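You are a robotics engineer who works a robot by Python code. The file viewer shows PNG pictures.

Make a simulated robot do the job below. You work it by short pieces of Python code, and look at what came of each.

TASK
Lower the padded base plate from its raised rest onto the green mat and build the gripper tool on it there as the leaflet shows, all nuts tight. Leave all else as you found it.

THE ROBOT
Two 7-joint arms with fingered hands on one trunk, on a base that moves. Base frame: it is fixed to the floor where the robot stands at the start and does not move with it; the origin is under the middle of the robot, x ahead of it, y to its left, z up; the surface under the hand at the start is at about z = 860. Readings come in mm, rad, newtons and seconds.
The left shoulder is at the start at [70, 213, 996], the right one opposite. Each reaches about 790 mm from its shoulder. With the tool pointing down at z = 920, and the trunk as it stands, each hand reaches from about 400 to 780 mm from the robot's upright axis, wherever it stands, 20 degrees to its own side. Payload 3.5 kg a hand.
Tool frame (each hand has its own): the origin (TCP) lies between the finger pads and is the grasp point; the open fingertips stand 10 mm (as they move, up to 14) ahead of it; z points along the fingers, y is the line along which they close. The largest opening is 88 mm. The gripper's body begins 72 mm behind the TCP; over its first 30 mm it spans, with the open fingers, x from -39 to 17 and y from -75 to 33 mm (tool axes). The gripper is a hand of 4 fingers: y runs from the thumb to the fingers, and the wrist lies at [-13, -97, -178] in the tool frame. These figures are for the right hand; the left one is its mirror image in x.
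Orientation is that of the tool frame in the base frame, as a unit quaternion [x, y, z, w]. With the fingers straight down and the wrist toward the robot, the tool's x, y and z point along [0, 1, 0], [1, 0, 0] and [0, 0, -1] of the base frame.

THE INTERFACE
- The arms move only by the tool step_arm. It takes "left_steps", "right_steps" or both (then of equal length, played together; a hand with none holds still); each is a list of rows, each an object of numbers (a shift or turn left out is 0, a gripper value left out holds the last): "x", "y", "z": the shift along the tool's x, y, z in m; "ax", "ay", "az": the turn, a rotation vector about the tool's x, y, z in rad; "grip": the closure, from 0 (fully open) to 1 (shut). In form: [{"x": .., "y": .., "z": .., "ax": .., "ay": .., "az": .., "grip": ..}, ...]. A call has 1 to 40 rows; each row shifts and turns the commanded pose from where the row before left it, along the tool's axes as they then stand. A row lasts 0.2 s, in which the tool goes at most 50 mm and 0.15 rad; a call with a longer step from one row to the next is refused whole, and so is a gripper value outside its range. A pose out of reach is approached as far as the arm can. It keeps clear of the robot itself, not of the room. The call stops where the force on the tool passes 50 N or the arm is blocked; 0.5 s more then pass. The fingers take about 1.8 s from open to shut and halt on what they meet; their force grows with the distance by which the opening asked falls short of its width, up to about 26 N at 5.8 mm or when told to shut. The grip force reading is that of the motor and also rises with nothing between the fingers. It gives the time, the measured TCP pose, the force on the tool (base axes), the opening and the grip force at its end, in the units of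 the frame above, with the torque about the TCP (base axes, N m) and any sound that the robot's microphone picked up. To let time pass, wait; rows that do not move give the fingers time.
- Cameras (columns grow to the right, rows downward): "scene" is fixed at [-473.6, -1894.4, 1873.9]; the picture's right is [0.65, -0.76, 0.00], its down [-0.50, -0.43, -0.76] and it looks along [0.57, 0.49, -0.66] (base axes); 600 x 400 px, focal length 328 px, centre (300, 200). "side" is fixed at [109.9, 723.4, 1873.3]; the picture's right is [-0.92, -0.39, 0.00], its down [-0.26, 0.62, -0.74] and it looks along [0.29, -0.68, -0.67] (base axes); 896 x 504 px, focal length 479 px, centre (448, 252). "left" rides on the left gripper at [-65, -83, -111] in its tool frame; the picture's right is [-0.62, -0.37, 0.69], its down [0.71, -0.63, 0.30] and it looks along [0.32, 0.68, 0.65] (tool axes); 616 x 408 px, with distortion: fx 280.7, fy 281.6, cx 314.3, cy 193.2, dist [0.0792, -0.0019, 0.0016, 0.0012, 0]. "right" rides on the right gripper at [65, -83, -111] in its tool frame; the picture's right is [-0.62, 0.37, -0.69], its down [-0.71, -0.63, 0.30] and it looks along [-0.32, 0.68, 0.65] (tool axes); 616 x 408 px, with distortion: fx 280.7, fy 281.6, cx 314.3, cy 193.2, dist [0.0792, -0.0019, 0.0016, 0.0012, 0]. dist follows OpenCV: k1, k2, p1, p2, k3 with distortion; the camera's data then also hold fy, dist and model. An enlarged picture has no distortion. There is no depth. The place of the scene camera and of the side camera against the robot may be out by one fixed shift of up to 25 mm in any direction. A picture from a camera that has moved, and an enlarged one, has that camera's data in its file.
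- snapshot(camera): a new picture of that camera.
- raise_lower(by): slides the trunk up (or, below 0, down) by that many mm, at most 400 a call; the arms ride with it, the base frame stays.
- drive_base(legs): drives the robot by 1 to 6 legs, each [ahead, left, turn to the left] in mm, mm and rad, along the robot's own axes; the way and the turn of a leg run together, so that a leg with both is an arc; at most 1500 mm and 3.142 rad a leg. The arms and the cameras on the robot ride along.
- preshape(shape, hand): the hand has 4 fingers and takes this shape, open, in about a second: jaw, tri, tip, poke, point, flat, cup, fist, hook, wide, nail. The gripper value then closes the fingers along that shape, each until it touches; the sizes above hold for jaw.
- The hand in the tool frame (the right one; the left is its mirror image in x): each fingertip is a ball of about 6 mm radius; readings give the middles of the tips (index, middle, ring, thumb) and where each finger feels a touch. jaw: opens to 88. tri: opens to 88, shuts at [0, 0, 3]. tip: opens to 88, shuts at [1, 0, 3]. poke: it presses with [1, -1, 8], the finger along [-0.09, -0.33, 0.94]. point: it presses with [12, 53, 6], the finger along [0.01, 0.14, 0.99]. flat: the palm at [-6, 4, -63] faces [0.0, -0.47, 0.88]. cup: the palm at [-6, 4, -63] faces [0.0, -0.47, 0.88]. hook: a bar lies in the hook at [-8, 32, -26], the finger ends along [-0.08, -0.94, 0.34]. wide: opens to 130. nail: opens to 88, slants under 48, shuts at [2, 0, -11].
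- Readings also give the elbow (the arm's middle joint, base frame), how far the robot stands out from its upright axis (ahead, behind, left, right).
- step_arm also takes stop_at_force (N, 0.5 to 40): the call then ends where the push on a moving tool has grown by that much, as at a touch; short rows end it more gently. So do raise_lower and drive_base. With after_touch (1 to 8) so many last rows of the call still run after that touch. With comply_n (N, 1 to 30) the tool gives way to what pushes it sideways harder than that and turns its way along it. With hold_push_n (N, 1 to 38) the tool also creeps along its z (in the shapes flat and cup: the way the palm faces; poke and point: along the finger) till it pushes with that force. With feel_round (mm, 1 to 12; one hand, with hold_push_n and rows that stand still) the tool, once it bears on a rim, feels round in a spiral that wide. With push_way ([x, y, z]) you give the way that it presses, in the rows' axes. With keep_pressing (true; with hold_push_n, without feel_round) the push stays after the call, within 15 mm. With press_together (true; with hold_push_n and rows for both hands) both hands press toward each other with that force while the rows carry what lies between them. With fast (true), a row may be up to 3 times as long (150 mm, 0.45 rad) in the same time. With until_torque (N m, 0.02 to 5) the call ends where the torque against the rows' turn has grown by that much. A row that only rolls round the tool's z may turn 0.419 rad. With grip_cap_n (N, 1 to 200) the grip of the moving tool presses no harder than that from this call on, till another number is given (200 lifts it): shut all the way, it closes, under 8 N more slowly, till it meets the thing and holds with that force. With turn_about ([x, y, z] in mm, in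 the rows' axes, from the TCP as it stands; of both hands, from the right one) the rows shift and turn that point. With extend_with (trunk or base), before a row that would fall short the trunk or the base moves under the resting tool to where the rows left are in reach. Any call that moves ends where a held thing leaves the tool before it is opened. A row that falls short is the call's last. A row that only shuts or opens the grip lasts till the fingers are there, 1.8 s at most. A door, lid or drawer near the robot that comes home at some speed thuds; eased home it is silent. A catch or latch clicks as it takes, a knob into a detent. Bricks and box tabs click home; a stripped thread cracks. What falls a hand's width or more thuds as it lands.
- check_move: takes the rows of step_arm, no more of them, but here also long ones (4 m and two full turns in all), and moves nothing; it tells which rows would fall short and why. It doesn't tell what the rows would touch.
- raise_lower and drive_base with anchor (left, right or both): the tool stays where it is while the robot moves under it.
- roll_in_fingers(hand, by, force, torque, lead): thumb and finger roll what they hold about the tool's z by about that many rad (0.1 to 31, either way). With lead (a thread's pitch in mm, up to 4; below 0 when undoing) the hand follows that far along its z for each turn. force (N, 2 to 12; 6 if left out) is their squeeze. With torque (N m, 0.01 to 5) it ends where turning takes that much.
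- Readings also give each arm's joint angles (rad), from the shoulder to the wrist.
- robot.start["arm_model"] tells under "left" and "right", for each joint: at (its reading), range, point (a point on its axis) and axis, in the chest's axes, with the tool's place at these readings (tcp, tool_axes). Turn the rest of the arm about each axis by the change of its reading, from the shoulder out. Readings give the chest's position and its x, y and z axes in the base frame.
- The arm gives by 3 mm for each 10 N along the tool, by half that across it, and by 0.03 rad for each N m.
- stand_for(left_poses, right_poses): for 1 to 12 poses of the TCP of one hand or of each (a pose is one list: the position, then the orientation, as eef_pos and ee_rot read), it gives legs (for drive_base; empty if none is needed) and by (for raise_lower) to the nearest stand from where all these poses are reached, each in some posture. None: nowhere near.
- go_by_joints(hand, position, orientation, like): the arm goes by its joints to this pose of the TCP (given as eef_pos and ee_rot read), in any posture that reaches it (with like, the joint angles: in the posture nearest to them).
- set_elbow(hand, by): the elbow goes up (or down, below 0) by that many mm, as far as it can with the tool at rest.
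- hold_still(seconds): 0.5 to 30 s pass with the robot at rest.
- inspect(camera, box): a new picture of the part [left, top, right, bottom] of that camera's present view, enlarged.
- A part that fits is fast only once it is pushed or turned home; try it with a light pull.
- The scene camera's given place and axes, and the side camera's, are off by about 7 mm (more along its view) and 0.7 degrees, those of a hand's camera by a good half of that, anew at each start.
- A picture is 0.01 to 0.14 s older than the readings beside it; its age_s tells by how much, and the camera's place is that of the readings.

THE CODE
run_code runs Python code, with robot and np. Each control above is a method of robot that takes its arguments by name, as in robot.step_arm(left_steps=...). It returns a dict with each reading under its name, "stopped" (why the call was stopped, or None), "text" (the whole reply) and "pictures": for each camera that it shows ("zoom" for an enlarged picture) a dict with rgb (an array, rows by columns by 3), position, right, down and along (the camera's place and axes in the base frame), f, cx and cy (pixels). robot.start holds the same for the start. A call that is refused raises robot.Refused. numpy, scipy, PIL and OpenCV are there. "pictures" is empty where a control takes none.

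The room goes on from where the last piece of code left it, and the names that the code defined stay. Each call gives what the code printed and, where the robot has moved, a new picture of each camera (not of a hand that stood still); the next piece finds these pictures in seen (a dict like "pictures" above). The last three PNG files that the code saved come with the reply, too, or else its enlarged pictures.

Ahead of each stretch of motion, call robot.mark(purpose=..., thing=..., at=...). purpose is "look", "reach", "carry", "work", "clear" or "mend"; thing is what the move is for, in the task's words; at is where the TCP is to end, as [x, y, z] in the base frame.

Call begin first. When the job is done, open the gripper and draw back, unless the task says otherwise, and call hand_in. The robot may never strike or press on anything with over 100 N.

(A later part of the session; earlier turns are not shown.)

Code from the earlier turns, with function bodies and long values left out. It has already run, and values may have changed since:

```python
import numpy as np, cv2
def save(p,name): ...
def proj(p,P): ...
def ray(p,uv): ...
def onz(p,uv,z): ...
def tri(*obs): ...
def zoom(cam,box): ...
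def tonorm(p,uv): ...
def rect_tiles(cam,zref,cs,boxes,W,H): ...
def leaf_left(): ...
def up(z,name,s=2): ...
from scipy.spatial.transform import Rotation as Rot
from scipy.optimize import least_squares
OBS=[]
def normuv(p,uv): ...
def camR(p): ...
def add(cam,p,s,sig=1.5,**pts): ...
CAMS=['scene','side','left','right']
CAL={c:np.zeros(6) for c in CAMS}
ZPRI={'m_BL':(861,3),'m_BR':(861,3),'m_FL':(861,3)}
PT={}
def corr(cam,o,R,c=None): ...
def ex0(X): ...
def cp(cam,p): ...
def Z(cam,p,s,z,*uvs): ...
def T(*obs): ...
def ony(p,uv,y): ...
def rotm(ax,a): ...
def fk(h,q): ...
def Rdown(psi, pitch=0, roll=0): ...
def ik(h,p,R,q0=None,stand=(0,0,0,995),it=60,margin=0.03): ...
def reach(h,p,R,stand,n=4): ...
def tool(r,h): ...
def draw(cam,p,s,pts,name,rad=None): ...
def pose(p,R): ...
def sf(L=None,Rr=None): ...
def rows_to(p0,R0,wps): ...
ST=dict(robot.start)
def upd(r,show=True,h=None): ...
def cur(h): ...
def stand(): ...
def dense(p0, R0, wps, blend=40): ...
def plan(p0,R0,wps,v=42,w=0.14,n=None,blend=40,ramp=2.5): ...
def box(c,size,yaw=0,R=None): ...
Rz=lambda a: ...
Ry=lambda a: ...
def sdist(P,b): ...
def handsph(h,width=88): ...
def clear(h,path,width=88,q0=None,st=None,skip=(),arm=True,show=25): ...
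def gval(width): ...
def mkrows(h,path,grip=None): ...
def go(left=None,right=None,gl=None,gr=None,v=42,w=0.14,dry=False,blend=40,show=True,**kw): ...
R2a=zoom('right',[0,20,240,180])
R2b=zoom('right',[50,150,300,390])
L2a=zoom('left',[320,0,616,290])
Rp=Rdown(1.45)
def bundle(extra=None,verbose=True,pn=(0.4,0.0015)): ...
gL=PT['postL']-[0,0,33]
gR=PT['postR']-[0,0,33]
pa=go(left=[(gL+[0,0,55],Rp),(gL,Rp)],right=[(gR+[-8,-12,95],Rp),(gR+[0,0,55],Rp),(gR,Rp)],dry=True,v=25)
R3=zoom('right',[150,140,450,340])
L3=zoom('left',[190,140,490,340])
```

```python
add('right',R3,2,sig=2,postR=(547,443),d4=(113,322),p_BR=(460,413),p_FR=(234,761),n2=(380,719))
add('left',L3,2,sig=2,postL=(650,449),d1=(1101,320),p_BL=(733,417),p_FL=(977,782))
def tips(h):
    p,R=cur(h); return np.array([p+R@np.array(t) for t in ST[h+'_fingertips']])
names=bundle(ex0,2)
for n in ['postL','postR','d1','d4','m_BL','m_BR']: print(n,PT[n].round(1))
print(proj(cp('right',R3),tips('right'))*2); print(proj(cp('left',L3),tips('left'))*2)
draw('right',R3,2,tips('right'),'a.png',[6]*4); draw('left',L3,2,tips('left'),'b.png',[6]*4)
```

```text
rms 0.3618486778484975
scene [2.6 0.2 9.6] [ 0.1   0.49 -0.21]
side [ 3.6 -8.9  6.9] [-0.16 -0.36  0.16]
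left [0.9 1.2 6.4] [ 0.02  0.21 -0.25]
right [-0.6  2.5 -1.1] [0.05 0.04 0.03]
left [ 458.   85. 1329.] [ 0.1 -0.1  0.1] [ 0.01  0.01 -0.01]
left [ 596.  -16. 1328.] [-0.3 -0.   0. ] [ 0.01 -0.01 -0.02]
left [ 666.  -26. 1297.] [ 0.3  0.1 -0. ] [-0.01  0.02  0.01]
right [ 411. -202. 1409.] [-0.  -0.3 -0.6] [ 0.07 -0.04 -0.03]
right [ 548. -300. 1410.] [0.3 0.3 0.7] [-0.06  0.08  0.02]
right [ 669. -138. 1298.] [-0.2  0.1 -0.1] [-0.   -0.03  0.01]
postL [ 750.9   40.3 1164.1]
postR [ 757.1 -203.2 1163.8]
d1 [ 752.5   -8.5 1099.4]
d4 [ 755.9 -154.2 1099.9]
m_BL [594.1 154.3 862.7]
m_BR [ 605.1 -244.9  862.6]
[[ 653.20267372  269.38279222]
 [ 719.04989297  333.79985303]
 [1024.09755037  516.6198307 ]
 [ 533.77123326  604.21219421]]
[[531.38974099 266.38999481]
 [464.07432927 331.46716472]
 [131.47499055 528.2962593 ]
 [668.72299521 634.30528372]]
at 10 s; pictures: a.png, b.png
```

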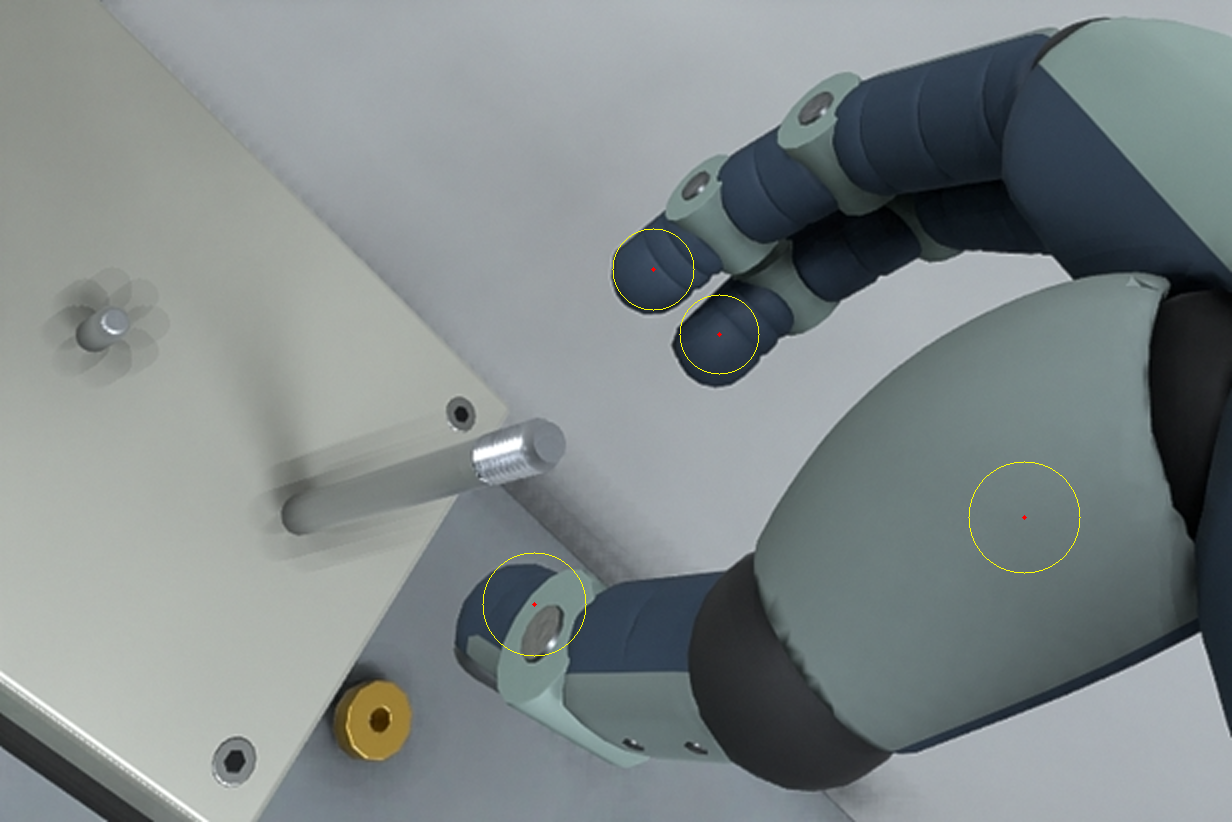

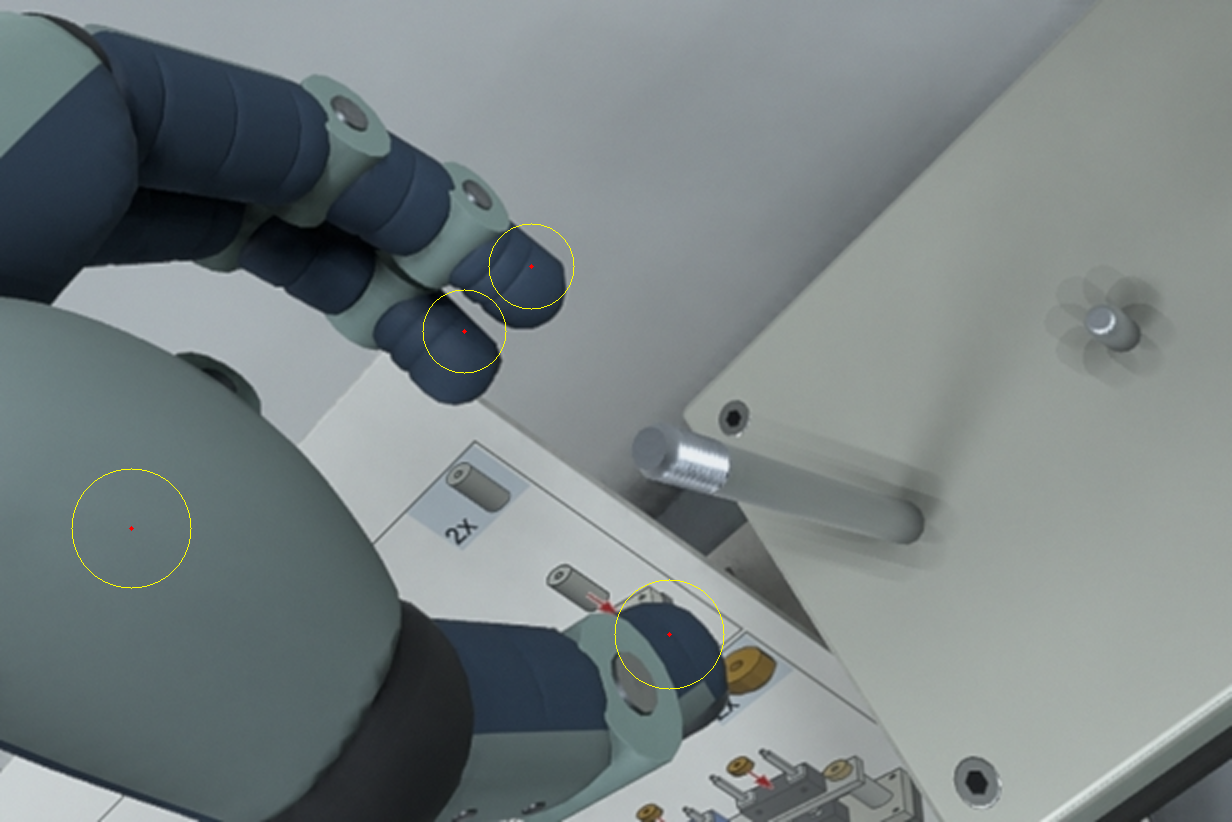

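```python
FIX={}
def addtips(h,p,s,uvs,sig=0.6):
    T_=tips(h)
    for i,uv in uvs.items():
        n='tip%d'%len(FIX); FIX[n]=(T_[i],sig); PT[n]=T_[i]
        add(h,p,s,sig=4,**{n:uv}); add(h,p,s,sig=4,**{n:uv})
addtips('right',R3,2,{0:(654,272),1:(716,343)}); addtips('left',L3,2,{0:(523,286),1:(456,360)})
EXTRA=[ex0]
def exall(X):
    e=[]
    for f in EXTRA: e+=list(f(X))
    for n,(p,s) in FIX.items(): e+=list((X[n]-p)/s)
    return e
ZPRI={k:(861,2) for k in ZPRI}
names=bundle(exall,2)
for n in ['postL','postR','d1','d4','m_BL','m_BR']: print(n,PT[n].round(1))
print(proj(cp('right',R3),tips('right'))[:2]*2); print(proj(cp('left',L3),tips('left'))[:2]*2)
r=upd(robot.set_elbow(hand='right',by=-60)); print(ST['right_elbow'],ST['right_joint angles'])
```

```text
rms 0.3600668562753597
scene [ 3.6 -0.4 13.2] [ 0.09  0.53 -0.17]
side [ 0.  -9.6 10.4] [-0.17 -0.33  0.2 ]
left [ 1.5 -1.6  9.6] [ 0.04  0.21 -0.2 ]
right [0.  1.7 2.6] [0.04 0.06 0.07]
left [ 458.   85. 1329.] [ 0.  -0.1  0.1] [ 0.01 -0.   -0.02]
left [ 596.  -16. 1328.] [-0.3 -0.   0.1] [ 0.   -0.01 -0.02]
left [ 666.  -26. 1297.] [ 0.3  0.1 -0.1] [-0.01  0.03  0.02]
right [ 411. -202. 1409.] [-0.1 -0.4 -0.5] [ 0.07 -0.04 -0.02]
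right [ 548. -300. 1410.] [0.2 0.3 0.7] [-0.06  0.07  0.03]
right [ 669. -138. 1298.] [-0.2  0.1 -0. ] [-0.01 -0.02 -0.  ]
postL [ 754.5   38.9 1162.5]
postR [ 760.4 -204.3 1162.2]
d1 [ 756.1   -9.9 1097.9]
d4 [ 759.2 -155.4 1098.4]
m_BL [597.8 153.  861.5]
m_BR [ 608.4 -245.8  861.4]
[[647.91652182 275.75822077]
 [715.38322562 341.31658942]]
[[527.03773134 288.16289321]
 [458.59179321 354.01432494]]
t=11.8 stopped=None
  left p=[ 749.6   40.8 1185. ] psi=1.5 zdir=[-0.001  0.001 -1.   ] F=[-0.4, 0.2, -0.2] M=[-0.03, -0.02, -0.03] w=40.1 gf=0.1
  right p=[ 756.  -204.3 1185.7] psi=1.3 zdir=[ 0.001  0.001 -1.   ] F=[-0.1, 0.4, 0.3] M=[-0.01, -0.03, 0.0] w=40.1 gf=0.1
  > right hand out of reach, approached as far as the arm can: row 1
[418.3, -286.3, 1306.3] [2.41, -0.003, 0.942, 0.705, 1.276, -0.607, -0.846]
at 12 s; pictures: scene, side
```

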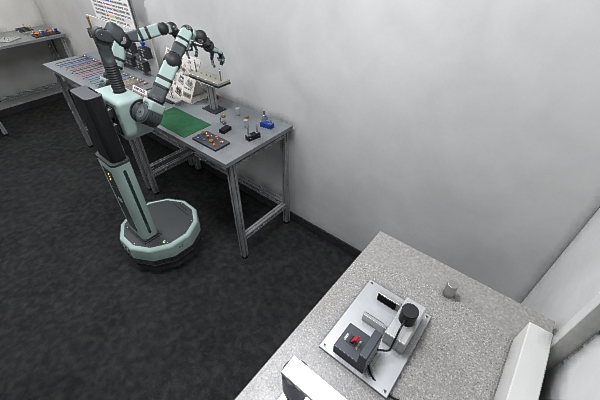

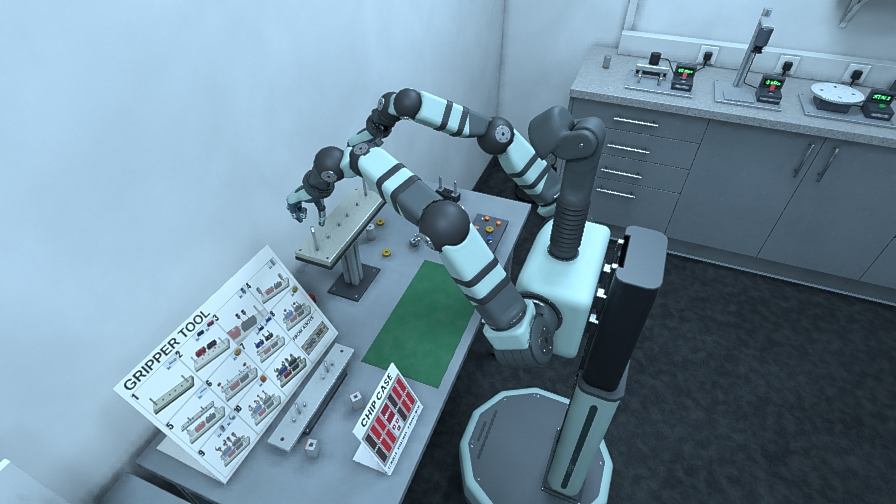

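```python
rr=robot.inspect(camera='right',box=[150,140,450,340]); print(rr.keys())
MOUNT={}
for h in('left','right'):
    r=robot.snapshot(camera=h); print(r.keys() if h=='left' else '')
    pic=robot.start['pictures'][h]; p,R=tool(robot.start,h)
    MOUNT[h]=(R.T@(pic['position']-p),R.T@camR(pic)); print(MOUNT[h][0].round(2),MOUNT[h][1].round(4))
def toolpose(h,pic):
    R=camR(pic)@MOUNT[h][1].T; return pic['position']-R@MOUNT[h][0],R
print(toolpose('left',L3)[0],toolpose('right',R3)[0],toolpose('right',rr['pictures']['zoom'])[0],cur('right')[0])
```

```text
dict_keys(['stopped', 'text', '2.09 times; it has an f, cx and cy of its own', 'pictures'])
dict_keys(['stopped', 'text', 'taken', 'pictures'])
[ -65.2  -83.2 -111.1] [[-0.62    0.7141  0.3251]
 [-0.3686 -0.6308  0.6828]
 [ 0.6927  0.3035  0.6543]]

[  65.42  -83.41 -109.  ] [[-0.6217 -0.712  -0.3264]
 [ 0.3665 -0.6328  0.6821]
 [-0.6922  0.3044  0.6544]]
[ 748.07028377   40.90391084 1185.911807  ] [ 754.13756803 -201.0220587  1188.89334993] [ 756.85968155 -201.76213304 1189.12285758] [ 756.  -204.3 1185.7]
at 12 s; pictures: 061_zoom.png
```

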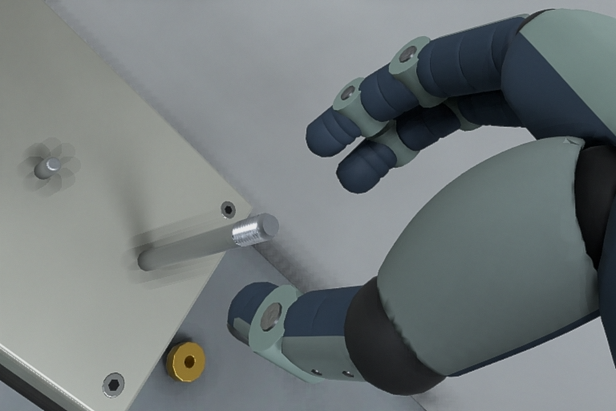

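```python
Mx=np.diag([-1,1,1.])
Rl=MOUNT['left'][1]; Rr_=MOUNT['right'][1]
Rm=(Mx@Rl@Mx+Rr_)/2; U,_,Vt=np.linalg.svd(Rm); Rm=U@Vt
MOUNT={'right':(np.array([65.2,-83.3,-111.1]),Rm),'left':(np.array([-65.2,-83.3,-111.1]),Mx@Rm@Mx)}
ft={'right':[[7.5,25.6,3.2],[-7.3,26.7,3.0]],'left':[[-6.8,26.0,3.6],[7.1,26.4,2.7]]}
for k,(h,pic) in enumerate((('right',R3),('left',L3))):
    p,R=toolpose(h,pic)
    for i in range(2): FIX['tip%d'%(2*k+i)]=(p+R@np.array(ft[h][i]),0.6)
def addtips(h,pic,s,uvs,sig=0.6):
    p,R=toolpose(h,pic)
    for i,uv in uvs.items():
        n='tip%d'%len(FIX); X=p+R@np.array(ST[h+'_fingertips'][i]); FIX[n]=(X,sig); PT[n]=X
        add(h,pic,s,sig=4,**{n:uv}); add(h,pic,s,sig=4,**{n:uv})
R4=rr['pictures']['zoom']
add('right',R4,1,sig=1.2,postR=(269,226),d4=(54,164),p_BR=(228,210),p_FR=(114,384),n2=(189,361))
names=bundle(exall,2,pn=(0.7,0.0015))
for n in ['postL','postR','d1','d4','m_BL','m_BR']: print(n,PT[n].round(1))
EST={}
def cur(h): return EST[h] if h in EST else tool(ST,h)
def locate(h,pic,s,pts,model=None,setest=True,sig=1.5):
    model=model or PT
    o,R=corr(h,np.array(pic['position']),camR(pic))
    X=np.array([model[n] for n in pts]); xy=np.array([normuv(pic,np.array(uv)/s) for uv in pts.values()])
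    def res(x):
        q=(X-o-x[:3])@(Rot.from_rotvec(x[3:]).as_matrix()@R)
        return np.r_[((q[:,:2]/q[:,2:]-xy)*pic['f']*s/sig).ravel(),x[:3]/2,x[3:]/0.002]
    so=least_squares(res,np.zeros(6),x_scale=[1,1,1,.002,.002,.002]); x=so.x
    dR=Rot.from_rotvec(x[3:]).as_matrix(); p,Rt=toolpose(h,pic); p=o+x[:3]+dR@(p-o); Rt=dR@Rt
    print(h,'shift',x[:3].round(1),np.degrees(x[3:]).round(2),'res',np.abs(so.fun[:-6]).max().round(1),'tool',p.round(1),'reading',ST[h+'_eef_pos'])
    if setest: EST[h]=(p,Rt)
    q=dict(pic); q['position']=o+x[:3]; q['right'],q['down'],q['along']=(dR@R).T
    return q
locate('right',R4,1,dict(postR=(269,226),d4=(54,164),p_BR=(228,210),p_FR=(114,384)))
L4=zoom('left',[190,140,490,340]); up(L4,'b.png')
```

```text
rms 0.3449750591896393
scene [ 3.6 -1.7 11.5] [ 0.05  0.54 -0.15]
side [-2.5 -9.2  8.8] [-0.17 -0.28  0.17]
left [ 0.3 -1.5 11. ] [ 0.02  0.25 -0.19]
right [-0.2 -0.1  2.6] [-0.03  0.04  0.03]
left [ 458.   85. 1329.] [-0.  -0.1  0.1] [ 0.    0.   -0.01]
left [ 596.  -16. 1328.] [-0.5 -0.1  0.1] [-0.    0.01 -0.03]
left [ 666.  -26. 1297.] [0.6 0.1 0.1] [-0.    0.    0.02]
right [ 411. -202. 1409.] [ 0.  -0.7 -0.6] [ 0.06 -0.02 -0.02]
right [ 548. -300. 1410.] [0.6 0.4 1.2] [-0.04  0.05  0.04]
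right [ 669. -138. 1298.] [-0.1  0.   0.3] [0.01 0.   0.  ]
right [ 672. -139. 1298.] [-0.6  0.2 -0.6] [-0.02 -0.03 -0.02]
postL [ 755.8   40.  1162.2]
postR [ 761.9 -203.3 1161.9]
d1 [ 757.4   -8.7 1097.6]
d4 [ 760.8 -154.4 1098.1]
m_BL [598.9 154.2 861. ]
m_BR [ 609.4 -245.   861. ]
right shift [-1.1  0.5  0.3] [-0.01  0.01  0.01] res 0.4 tool [ 755.6 -201.1 1187.2] reading [756.0, -204.3, 1185.7]
at 12 s; pictures: b.png
```

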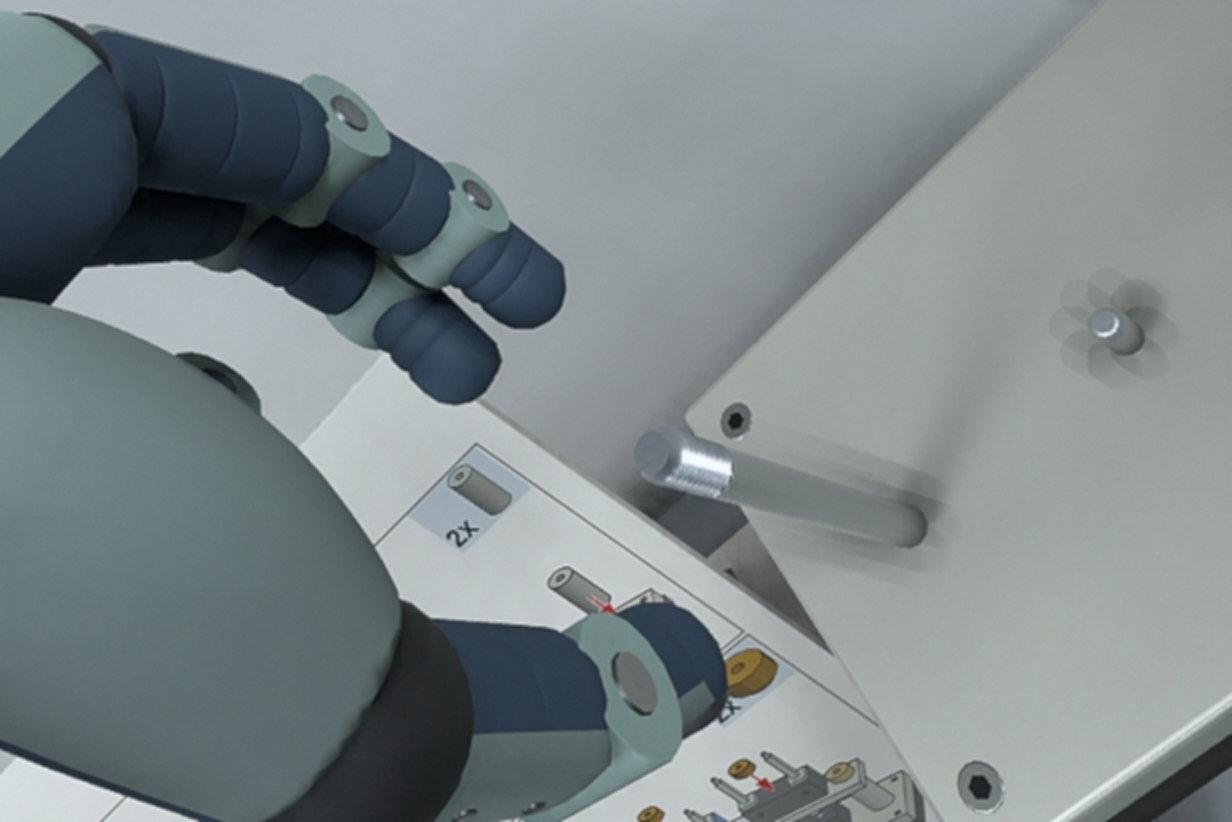

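```python
locate('left',L4,2,dict(postL=(652,452),d1=(1105,323),p_BL=(736,421),p_FL=(980,786)))
gL=PT['postL']*[1,1,0]+[-1,0,1130]; gR=PT['postR']*[1,1,0]+[-1,0,1130]
mid=(gL+gR)/2; dest=np.array([541,-84,1130-1062+861.]); dl=dest-mid
print(mid,dl)
W=lambda g:[(g,Rp,1),(g+[0,0,30],Rp,25),(g+[-150,0,25],Rp,50),(g+dl+[0,0,50],Rp),(g+dl,Rp)]
pa=go(left=W(gL),right=W(gR),dry=True,v=30)
_go=go
def go(left=None,right=None,**kw):
    r=_go(left=left,right=right,**kw)
    if not kw.get('dry'):
        for h,x in(('left',left),('right',right)):
            if x:
                EST[h]=(np.array(x[-1][0],float),x[-1][1])
                d=np.array(ST[h+'_eef_pos'])-EST[h][0]
                if r['stopped'] or np.linalg.norm(d)>5 or 'hold_push_n' in kw: EST.pop(h); print('  est reset',d.round(1))
    return r
```

```text
left shift [ 0.1 -0.2  0.9] [ 0.07 -0.08 -0.04] res 1.4 tool [ 748.7   40.7 1185.3] reading [749.6, 40.8, 1185.0]
[ 757.86051829  -81.64592246 1130.        ] [-216.86051829   -2.35407754 -201.        ]
18 rows; ['every row is in reach']
at 12 s; pictures: scene, side
```

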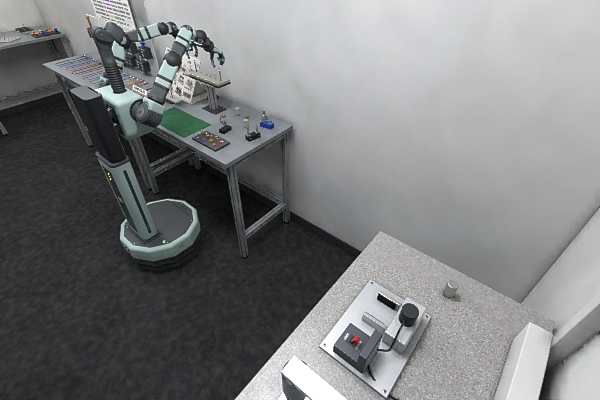

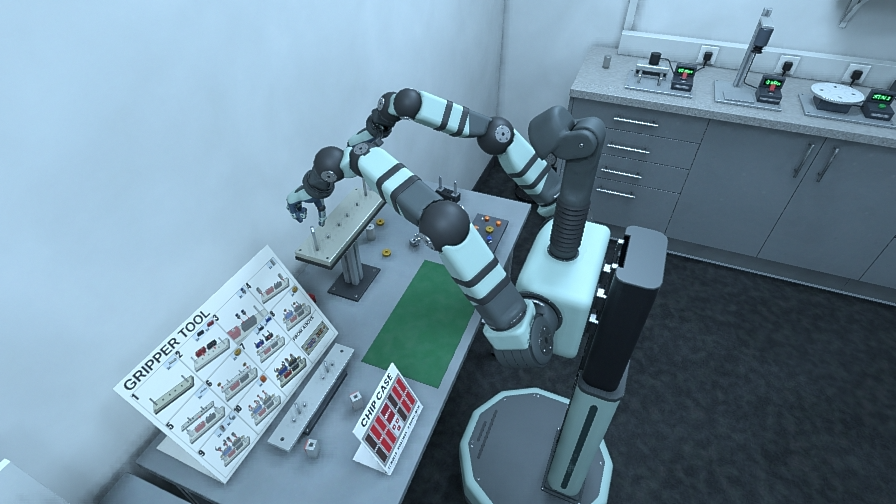

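```python
gL=PT['postL']*[1,1,0]+[-2,0,1130]; gR=PT['postR']*[1,1,0]+[-2,0,1130]
r=go(left=[(gL+[0,0,30],Rp),(gL,Rp)],right=[(gR+[0,0,30],Rp),(gR,Rp)],v=25,gl=gval(26),gr=gval(26))
r=upd(robot.step_arm(left_steps=[dict(grip=1)],right_steps=[dict(grip=1)]))
print(r['text'])
R5=zoom('right',[200,140,440,320]); up(R5,'a.png')
L5=zoom('left',[190,140,430,320]); up(L5,'b.png')
```

```text
t=13.3 stopped=None
  left p=[ 754.6   39.  1129.3] psi=1.8 zdir=[-0.003  0.003 -1.   ] F=[-0.2, -0.3, -0.6] M=[0.0, -0.01, 0.03] w=26.0 gf=0.0
  right p=[ 759.5 -206.  1128.8] psi=1.3 zdir=[ 0.003  0.    -1.   ] F=[-0.1, -0.3, -0.6] M=[-0.01, 0.02, 0.02] w=24.0 gf=0.0
  > left joints allow a turn about the tool's z of: [1.396, -0.698]
  > right joints allow a turn about the tool's z of: [0.524, -1.222]
t=15.2 stopped=None
  left p=[ 752.1   39.2 1128.4] psi=1.9 zdir=[-0.004  0.001 -1.   ] F=[-3.4, 1.1, 0.3] M=[-0.02, 0.02, 0.03] w=0.1 gf=25.8
  right p=[ 760.  -206.3 1128.8] psi=1.5 zdir=[ 0.003  0.    -1.   ] F=[-4.1, 0.3, -0.1] M=[0.07, 0.0, 0.01] w=0.0 gf=22.4
  > left_mean force: [-0.82, 0.31, -0.08]
  > left_touch: [[-4.4, 10.1, -15.8], [2.5, 11.1, -8.9], -, [-1.7, 2.2, -0.8]]
  > right_mean force: [-0.53, 0.68, -0.03]
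  > right_touch: [[3.1, 4.2, 4.4], [-5.4, -0.1, 0.4], -, [-2.1, -0.9, 1.7]]
  > left joints allow a turn about the tool's z of: [1.222, -0.698]
  > right joints allow a turn about the tool's z of: [0.524, -1.222]
time: 15.2
left_eef_pos: [752.1, 39.2, 1128.4]
left_ee_rot: [0.695, 0.719, -0.001, -0.002]
left_ft_force: [-3.4, 1.1, 0.3]
left_mean force: [-0.82, 0.31, -0.08]
left_moment: [-0.02, 0.02, 0.03]
left_grip_width: 0.1
left_gripper_force: 25.8
left_shape: tri
left_fingertips: [[-7.8, -1.4, 1.2], [7.9, -4.0, -0.7], [20.4, -5.6, -49.9], [-1.8, 3.1, -0.7]]
left_touch: [[-4.4, 10.1, -15.8], [2.5, 11.1, -8.9], -, [-1.7, 2.2, -0.8]]
left_joint angles: [2.578, 0.115, 0.578, 1.262, 0.747, -0.599, -0.33]
left_elbow: [384.3, 132.2, 1333.3]
right_eef_pos: [760.0, -206.3, 1128.8]
right_ee_rot: [0.698, 0.716, 0.001, 0.001]
right_ft_force: [-4.1, 0.3, -0.1]
right_mean force: [-0.53, 0.68, -0.03]
right_moment: [0.07, 0.0, 0.01]
right_grip_width: 0.0
right_gripper_force: 22.4
right_shape: tri
right_fingertips: [[5.7, 6.3, 4.0], [-9.0, -0.7, 0.1], [-21.4, -6.5, -49.5], [-1.2, -3.3, 2.3]]
right_touch: [[3.1, 4.2, 4.4], [-5.4, -0.1, 0.4], -, [-2.1, -0.9, 1.7]]
right_joint angles: [2.349, 0.155, 1.072, 1.016, 1.208, -0.367, -0.693]
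right_elbow: [430.8, -332.1, 1295.2]
left joints allow a turn about the tool's z of: [1.222, -0.698]
right joints allow a turn about the tool's z of: [0.524, -1.222]
trunk travel left (down, up): [-659.0, 181.0]
robot x, y, heading: [138.8, -98.3, -0.004]
stands out: [660.0, 265.0, 303.0, 311.0]
chest position: [141.0, -99.4, 1095.5]
chest axes: [[1.0, 0.0003, -0.0028], [-0.0003, 1.0, -0.0003], [0.0028, 0.0003, 1.0]]
at 15 s; pictures: scene, right, left, side, a.png, b.png
```

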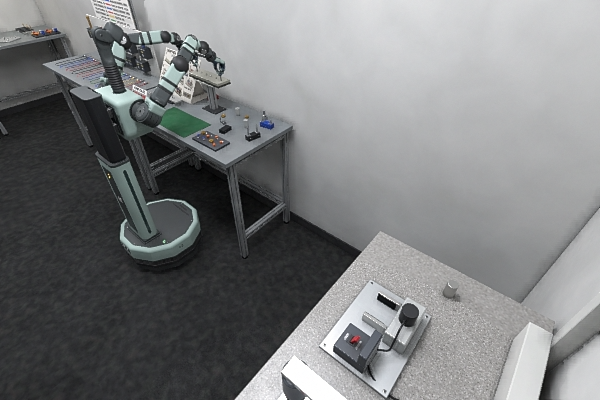

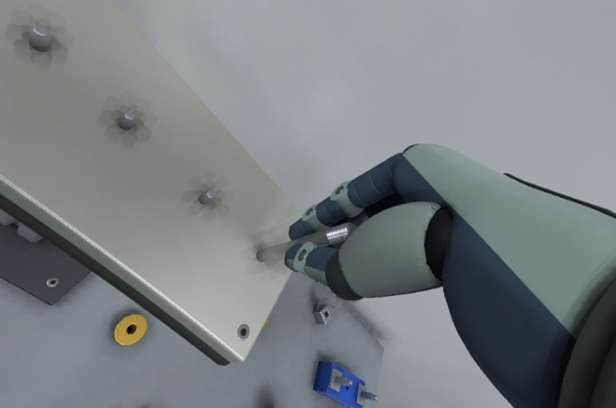

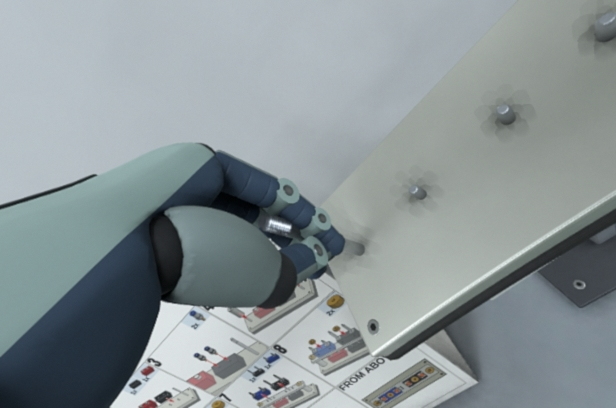

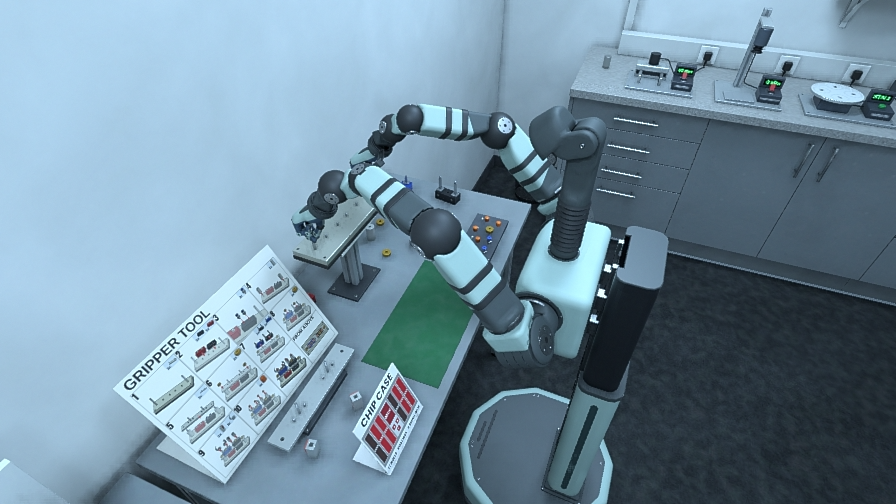

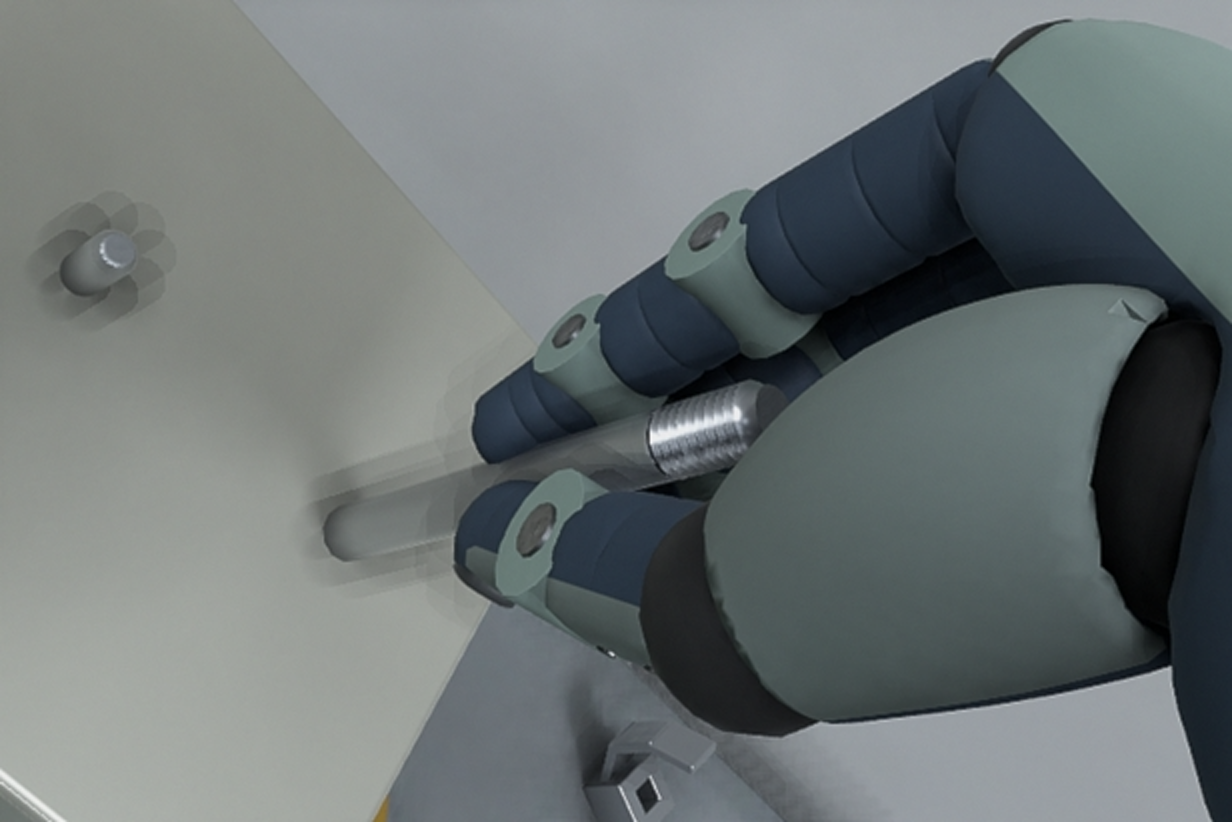

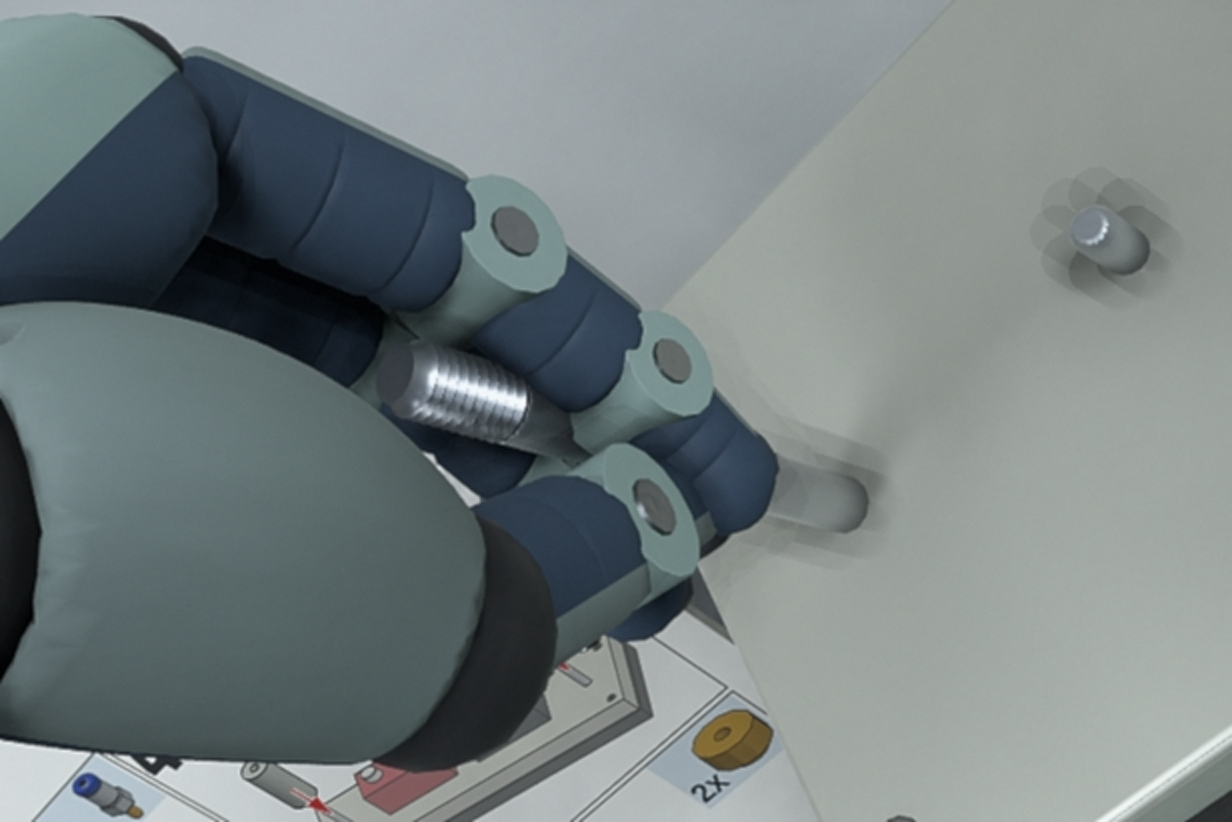

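```python
robot.mark(purpose='carry',thing='base plate',at=[539,38,929])
r=upd(robot.step_arm(left_steps=[dict(z=-.003),dict(z=-.004),dict(z=-.004),{},{},{}],right_steps=[dict(z=-.003),dict(z=-.004),dict(z=-.004),{},{},{}]))
for h in EST: EST[h]=(EST[h][0]+[0,0,11],EST[h][1])
print(ST['left_fingertips'],ST['right_fingertips'])
R6=zoom('right',[200,140,440,320]); up(R6,'a.png')
L6=zoom('left',[190,140,430,320]); up(L6,'b.png')
S6=zoom('scene',[165,50,265,116]); up(S6,'c.png')
```

```text
t=16.9 stopped=None
  left p=[ 753.2   37.8 1141. ] psi=1.8 zdir=[-0.001 -0.001 -1.   ] F=[-1.3, 0.3, 1.8] M=[-0.04, -0.1, -0.01] w=0.1 gf=17.1
  right p=[ 761.  -206.1 1140.3] psi=1.3 zdir=[ 0.003  0.    -1.   ] F=[1.3, -1.5, 0.4] M=[-0.06, 0.0, -0.01] w=0.0 gf=26.3
  > left_mean force: [-0.76, 1.04, 0.66]
  > right_mean force: [0.13, -2.4, 0.61]
  > right_touch: [[4.6, 8.8, -21.4], [-2.8, 11.8, -6.4], -, -]
  > left joints allow a turn about the tool's z of: [1.222, -0.698]
  > right joints allow a turn about the tool's z of: [0.524, -1.222]
[[-4.7, -3.2, 1.2], [8.0, -8.0, -1.0], [21.2, -3.8, -54.1], [0.8, 9.0, -3.6]] [[4.9, -5.0, 0.1], [-8.1, 1.3, -0.3], [-20.4, -3.6, -55.4], [-1.0, 0.3, 0.0]]
at 17 s; pictures: scene, right, left, side, a.png, b.png, c.png
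```

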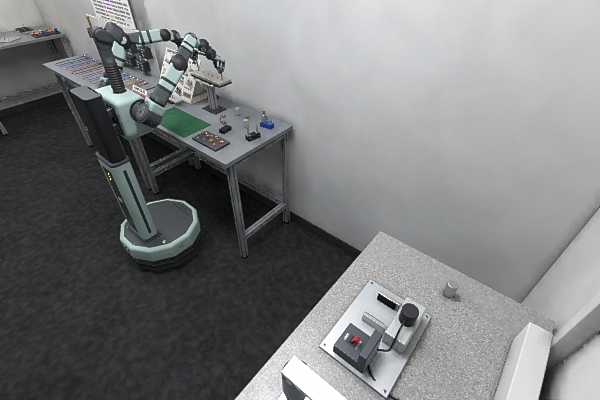

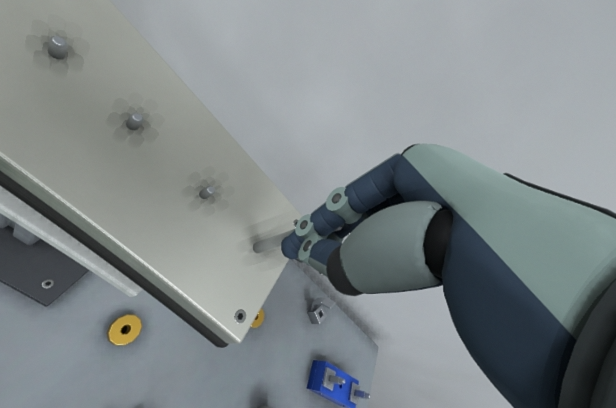

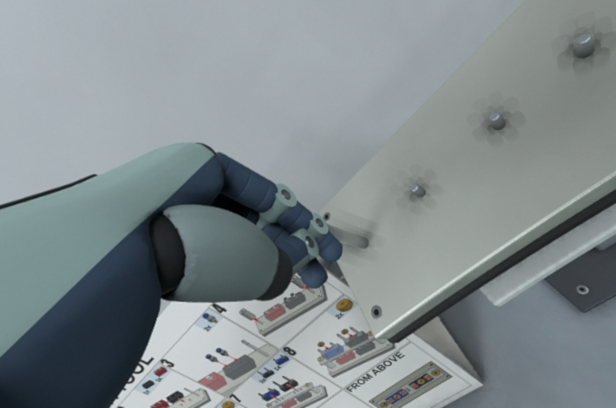

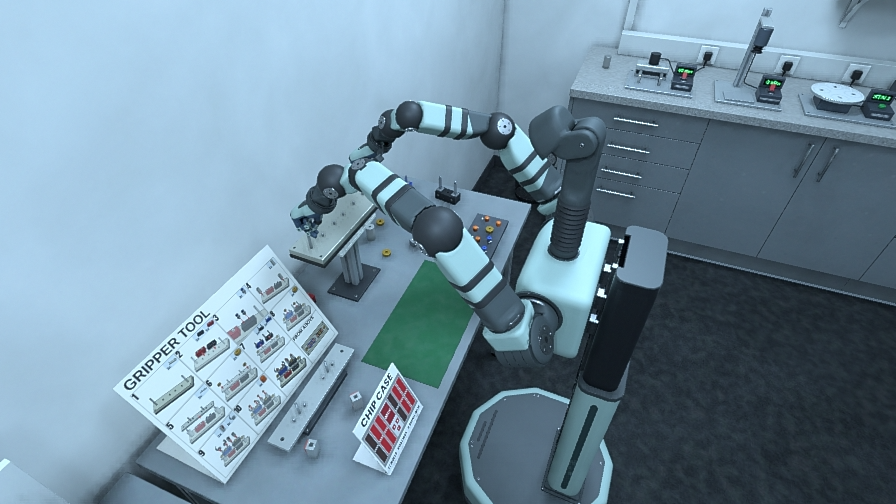

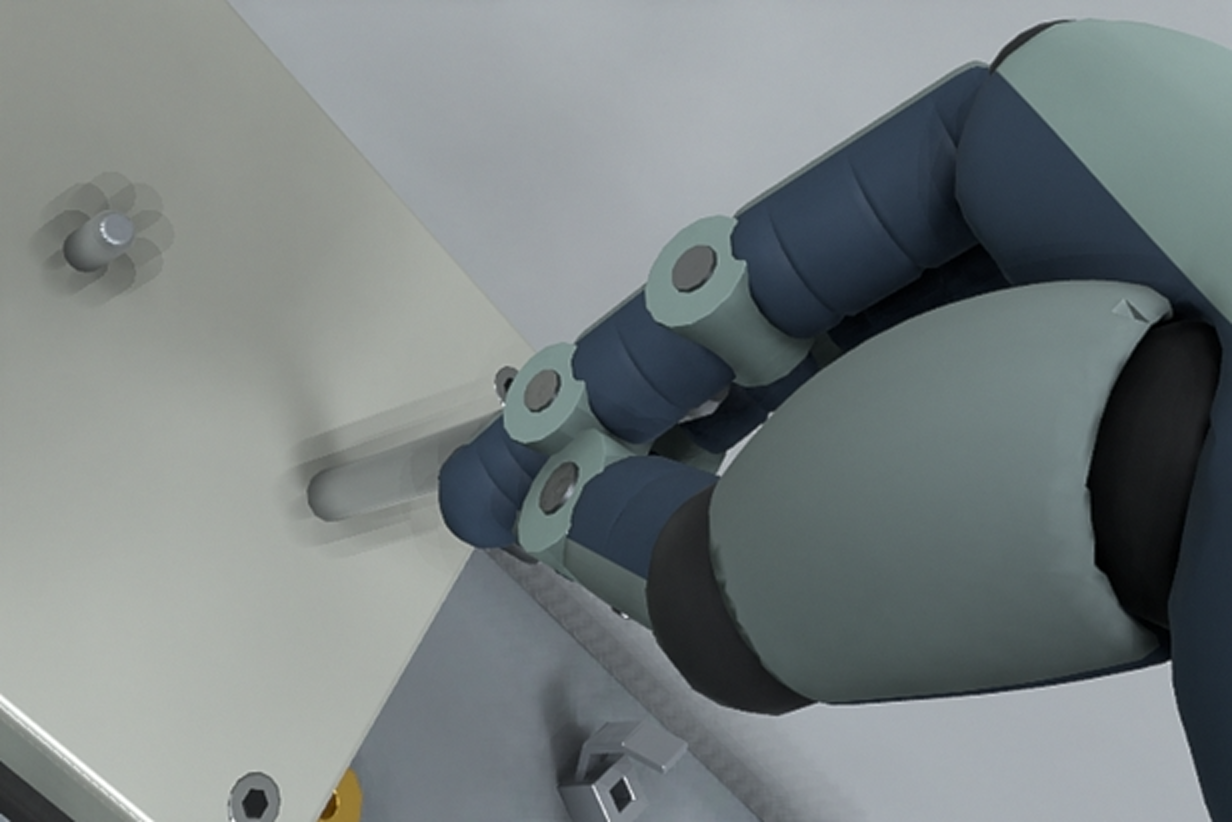

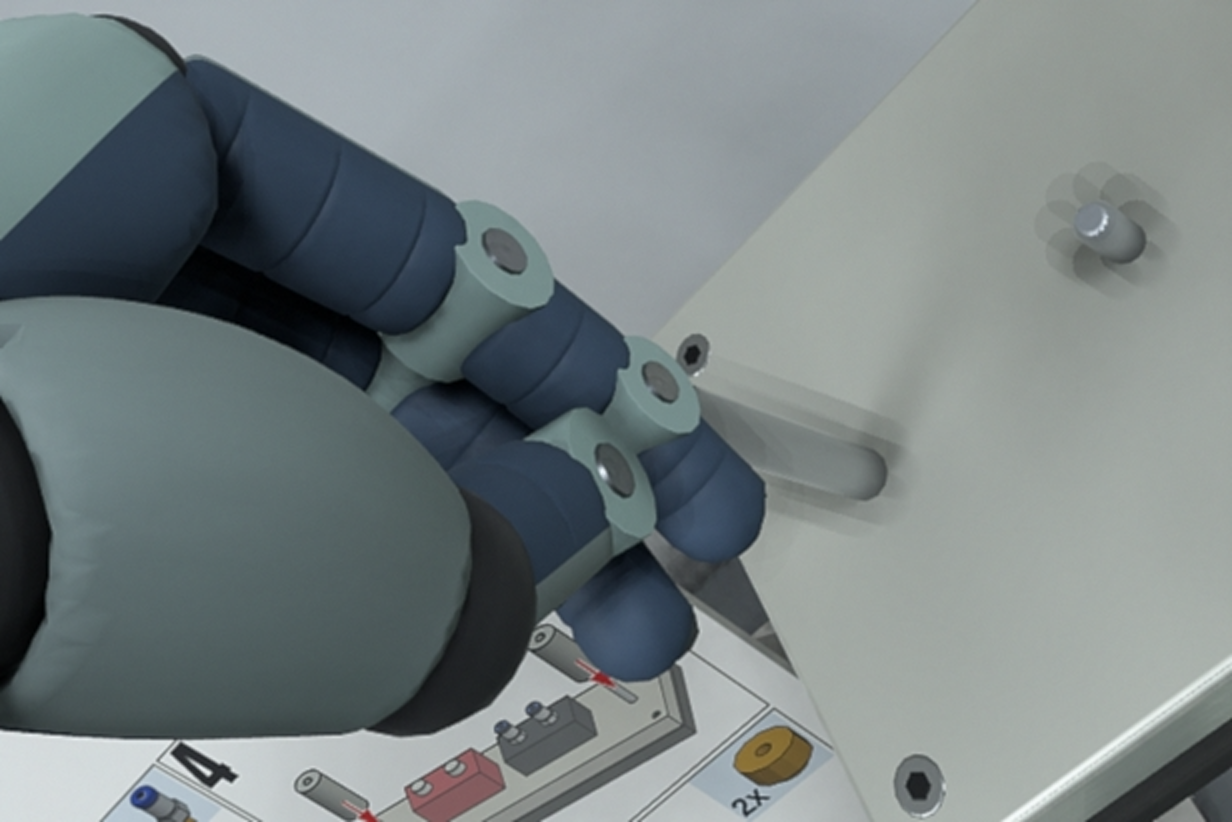

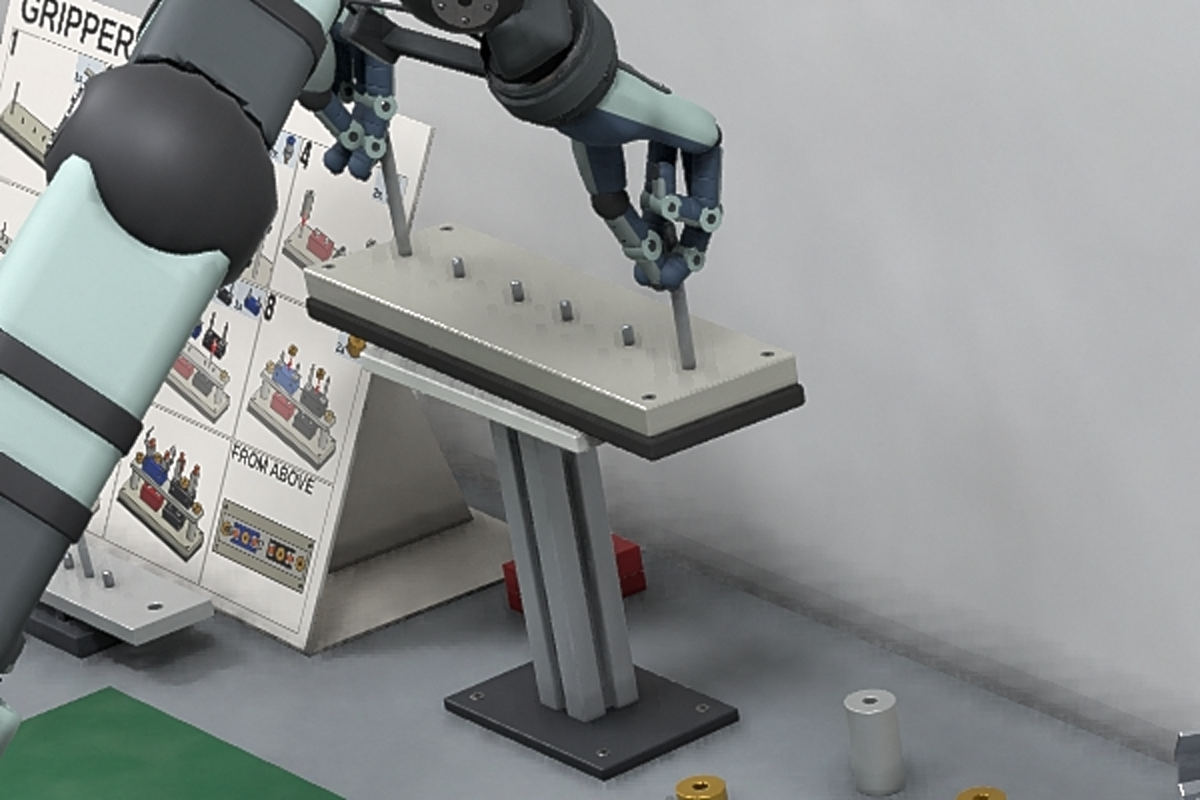

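```python
robot.mark(purpose='mend',thing='base plate',at=[745,-200,1195])
pl,Rl_=cur('left'); pr,Rr_=cur('right')
r=go(left=[(pl+[-4,0,15],Rl_),(pl+[-8,0,50],Rl_)],right=[(pr+[-1,0,15],Rr_),(pr+[-4,0,50],Rr_)],v=12)
R7=zoom('right',[0,20,360,360]); up(R7,'a.png')
L7=zoom('left',[256,20,616,360]); up(L7,'b.png')
```

```text
t=18.8 stopped=None
  left p=[ 745.1   40.5 1191.2] psi=1.9 zdir=[-0.003 -0.    -1.   ] F=[0.8, 0.2, -0.1] M=[0.03, -0.03, 0.01] w=0.1 gf=25.5
  right p=[ 756.5 -205.  1189.8] psi=1.3 zdir=[ 0.001 -0.001 -1.   ] F=[0.2, 0.0, -0.8] M=[0.0, -0.03, 0.03] w=0.0 gf=25.5
  > left joints allow a turn about the tool's z of: [1.047, -0.524]
  > right joints allow a turn about the tool's z of: [0.349, -1.047]
at 19 s; pictures: scene, right, left, side, a.png, b.png
```

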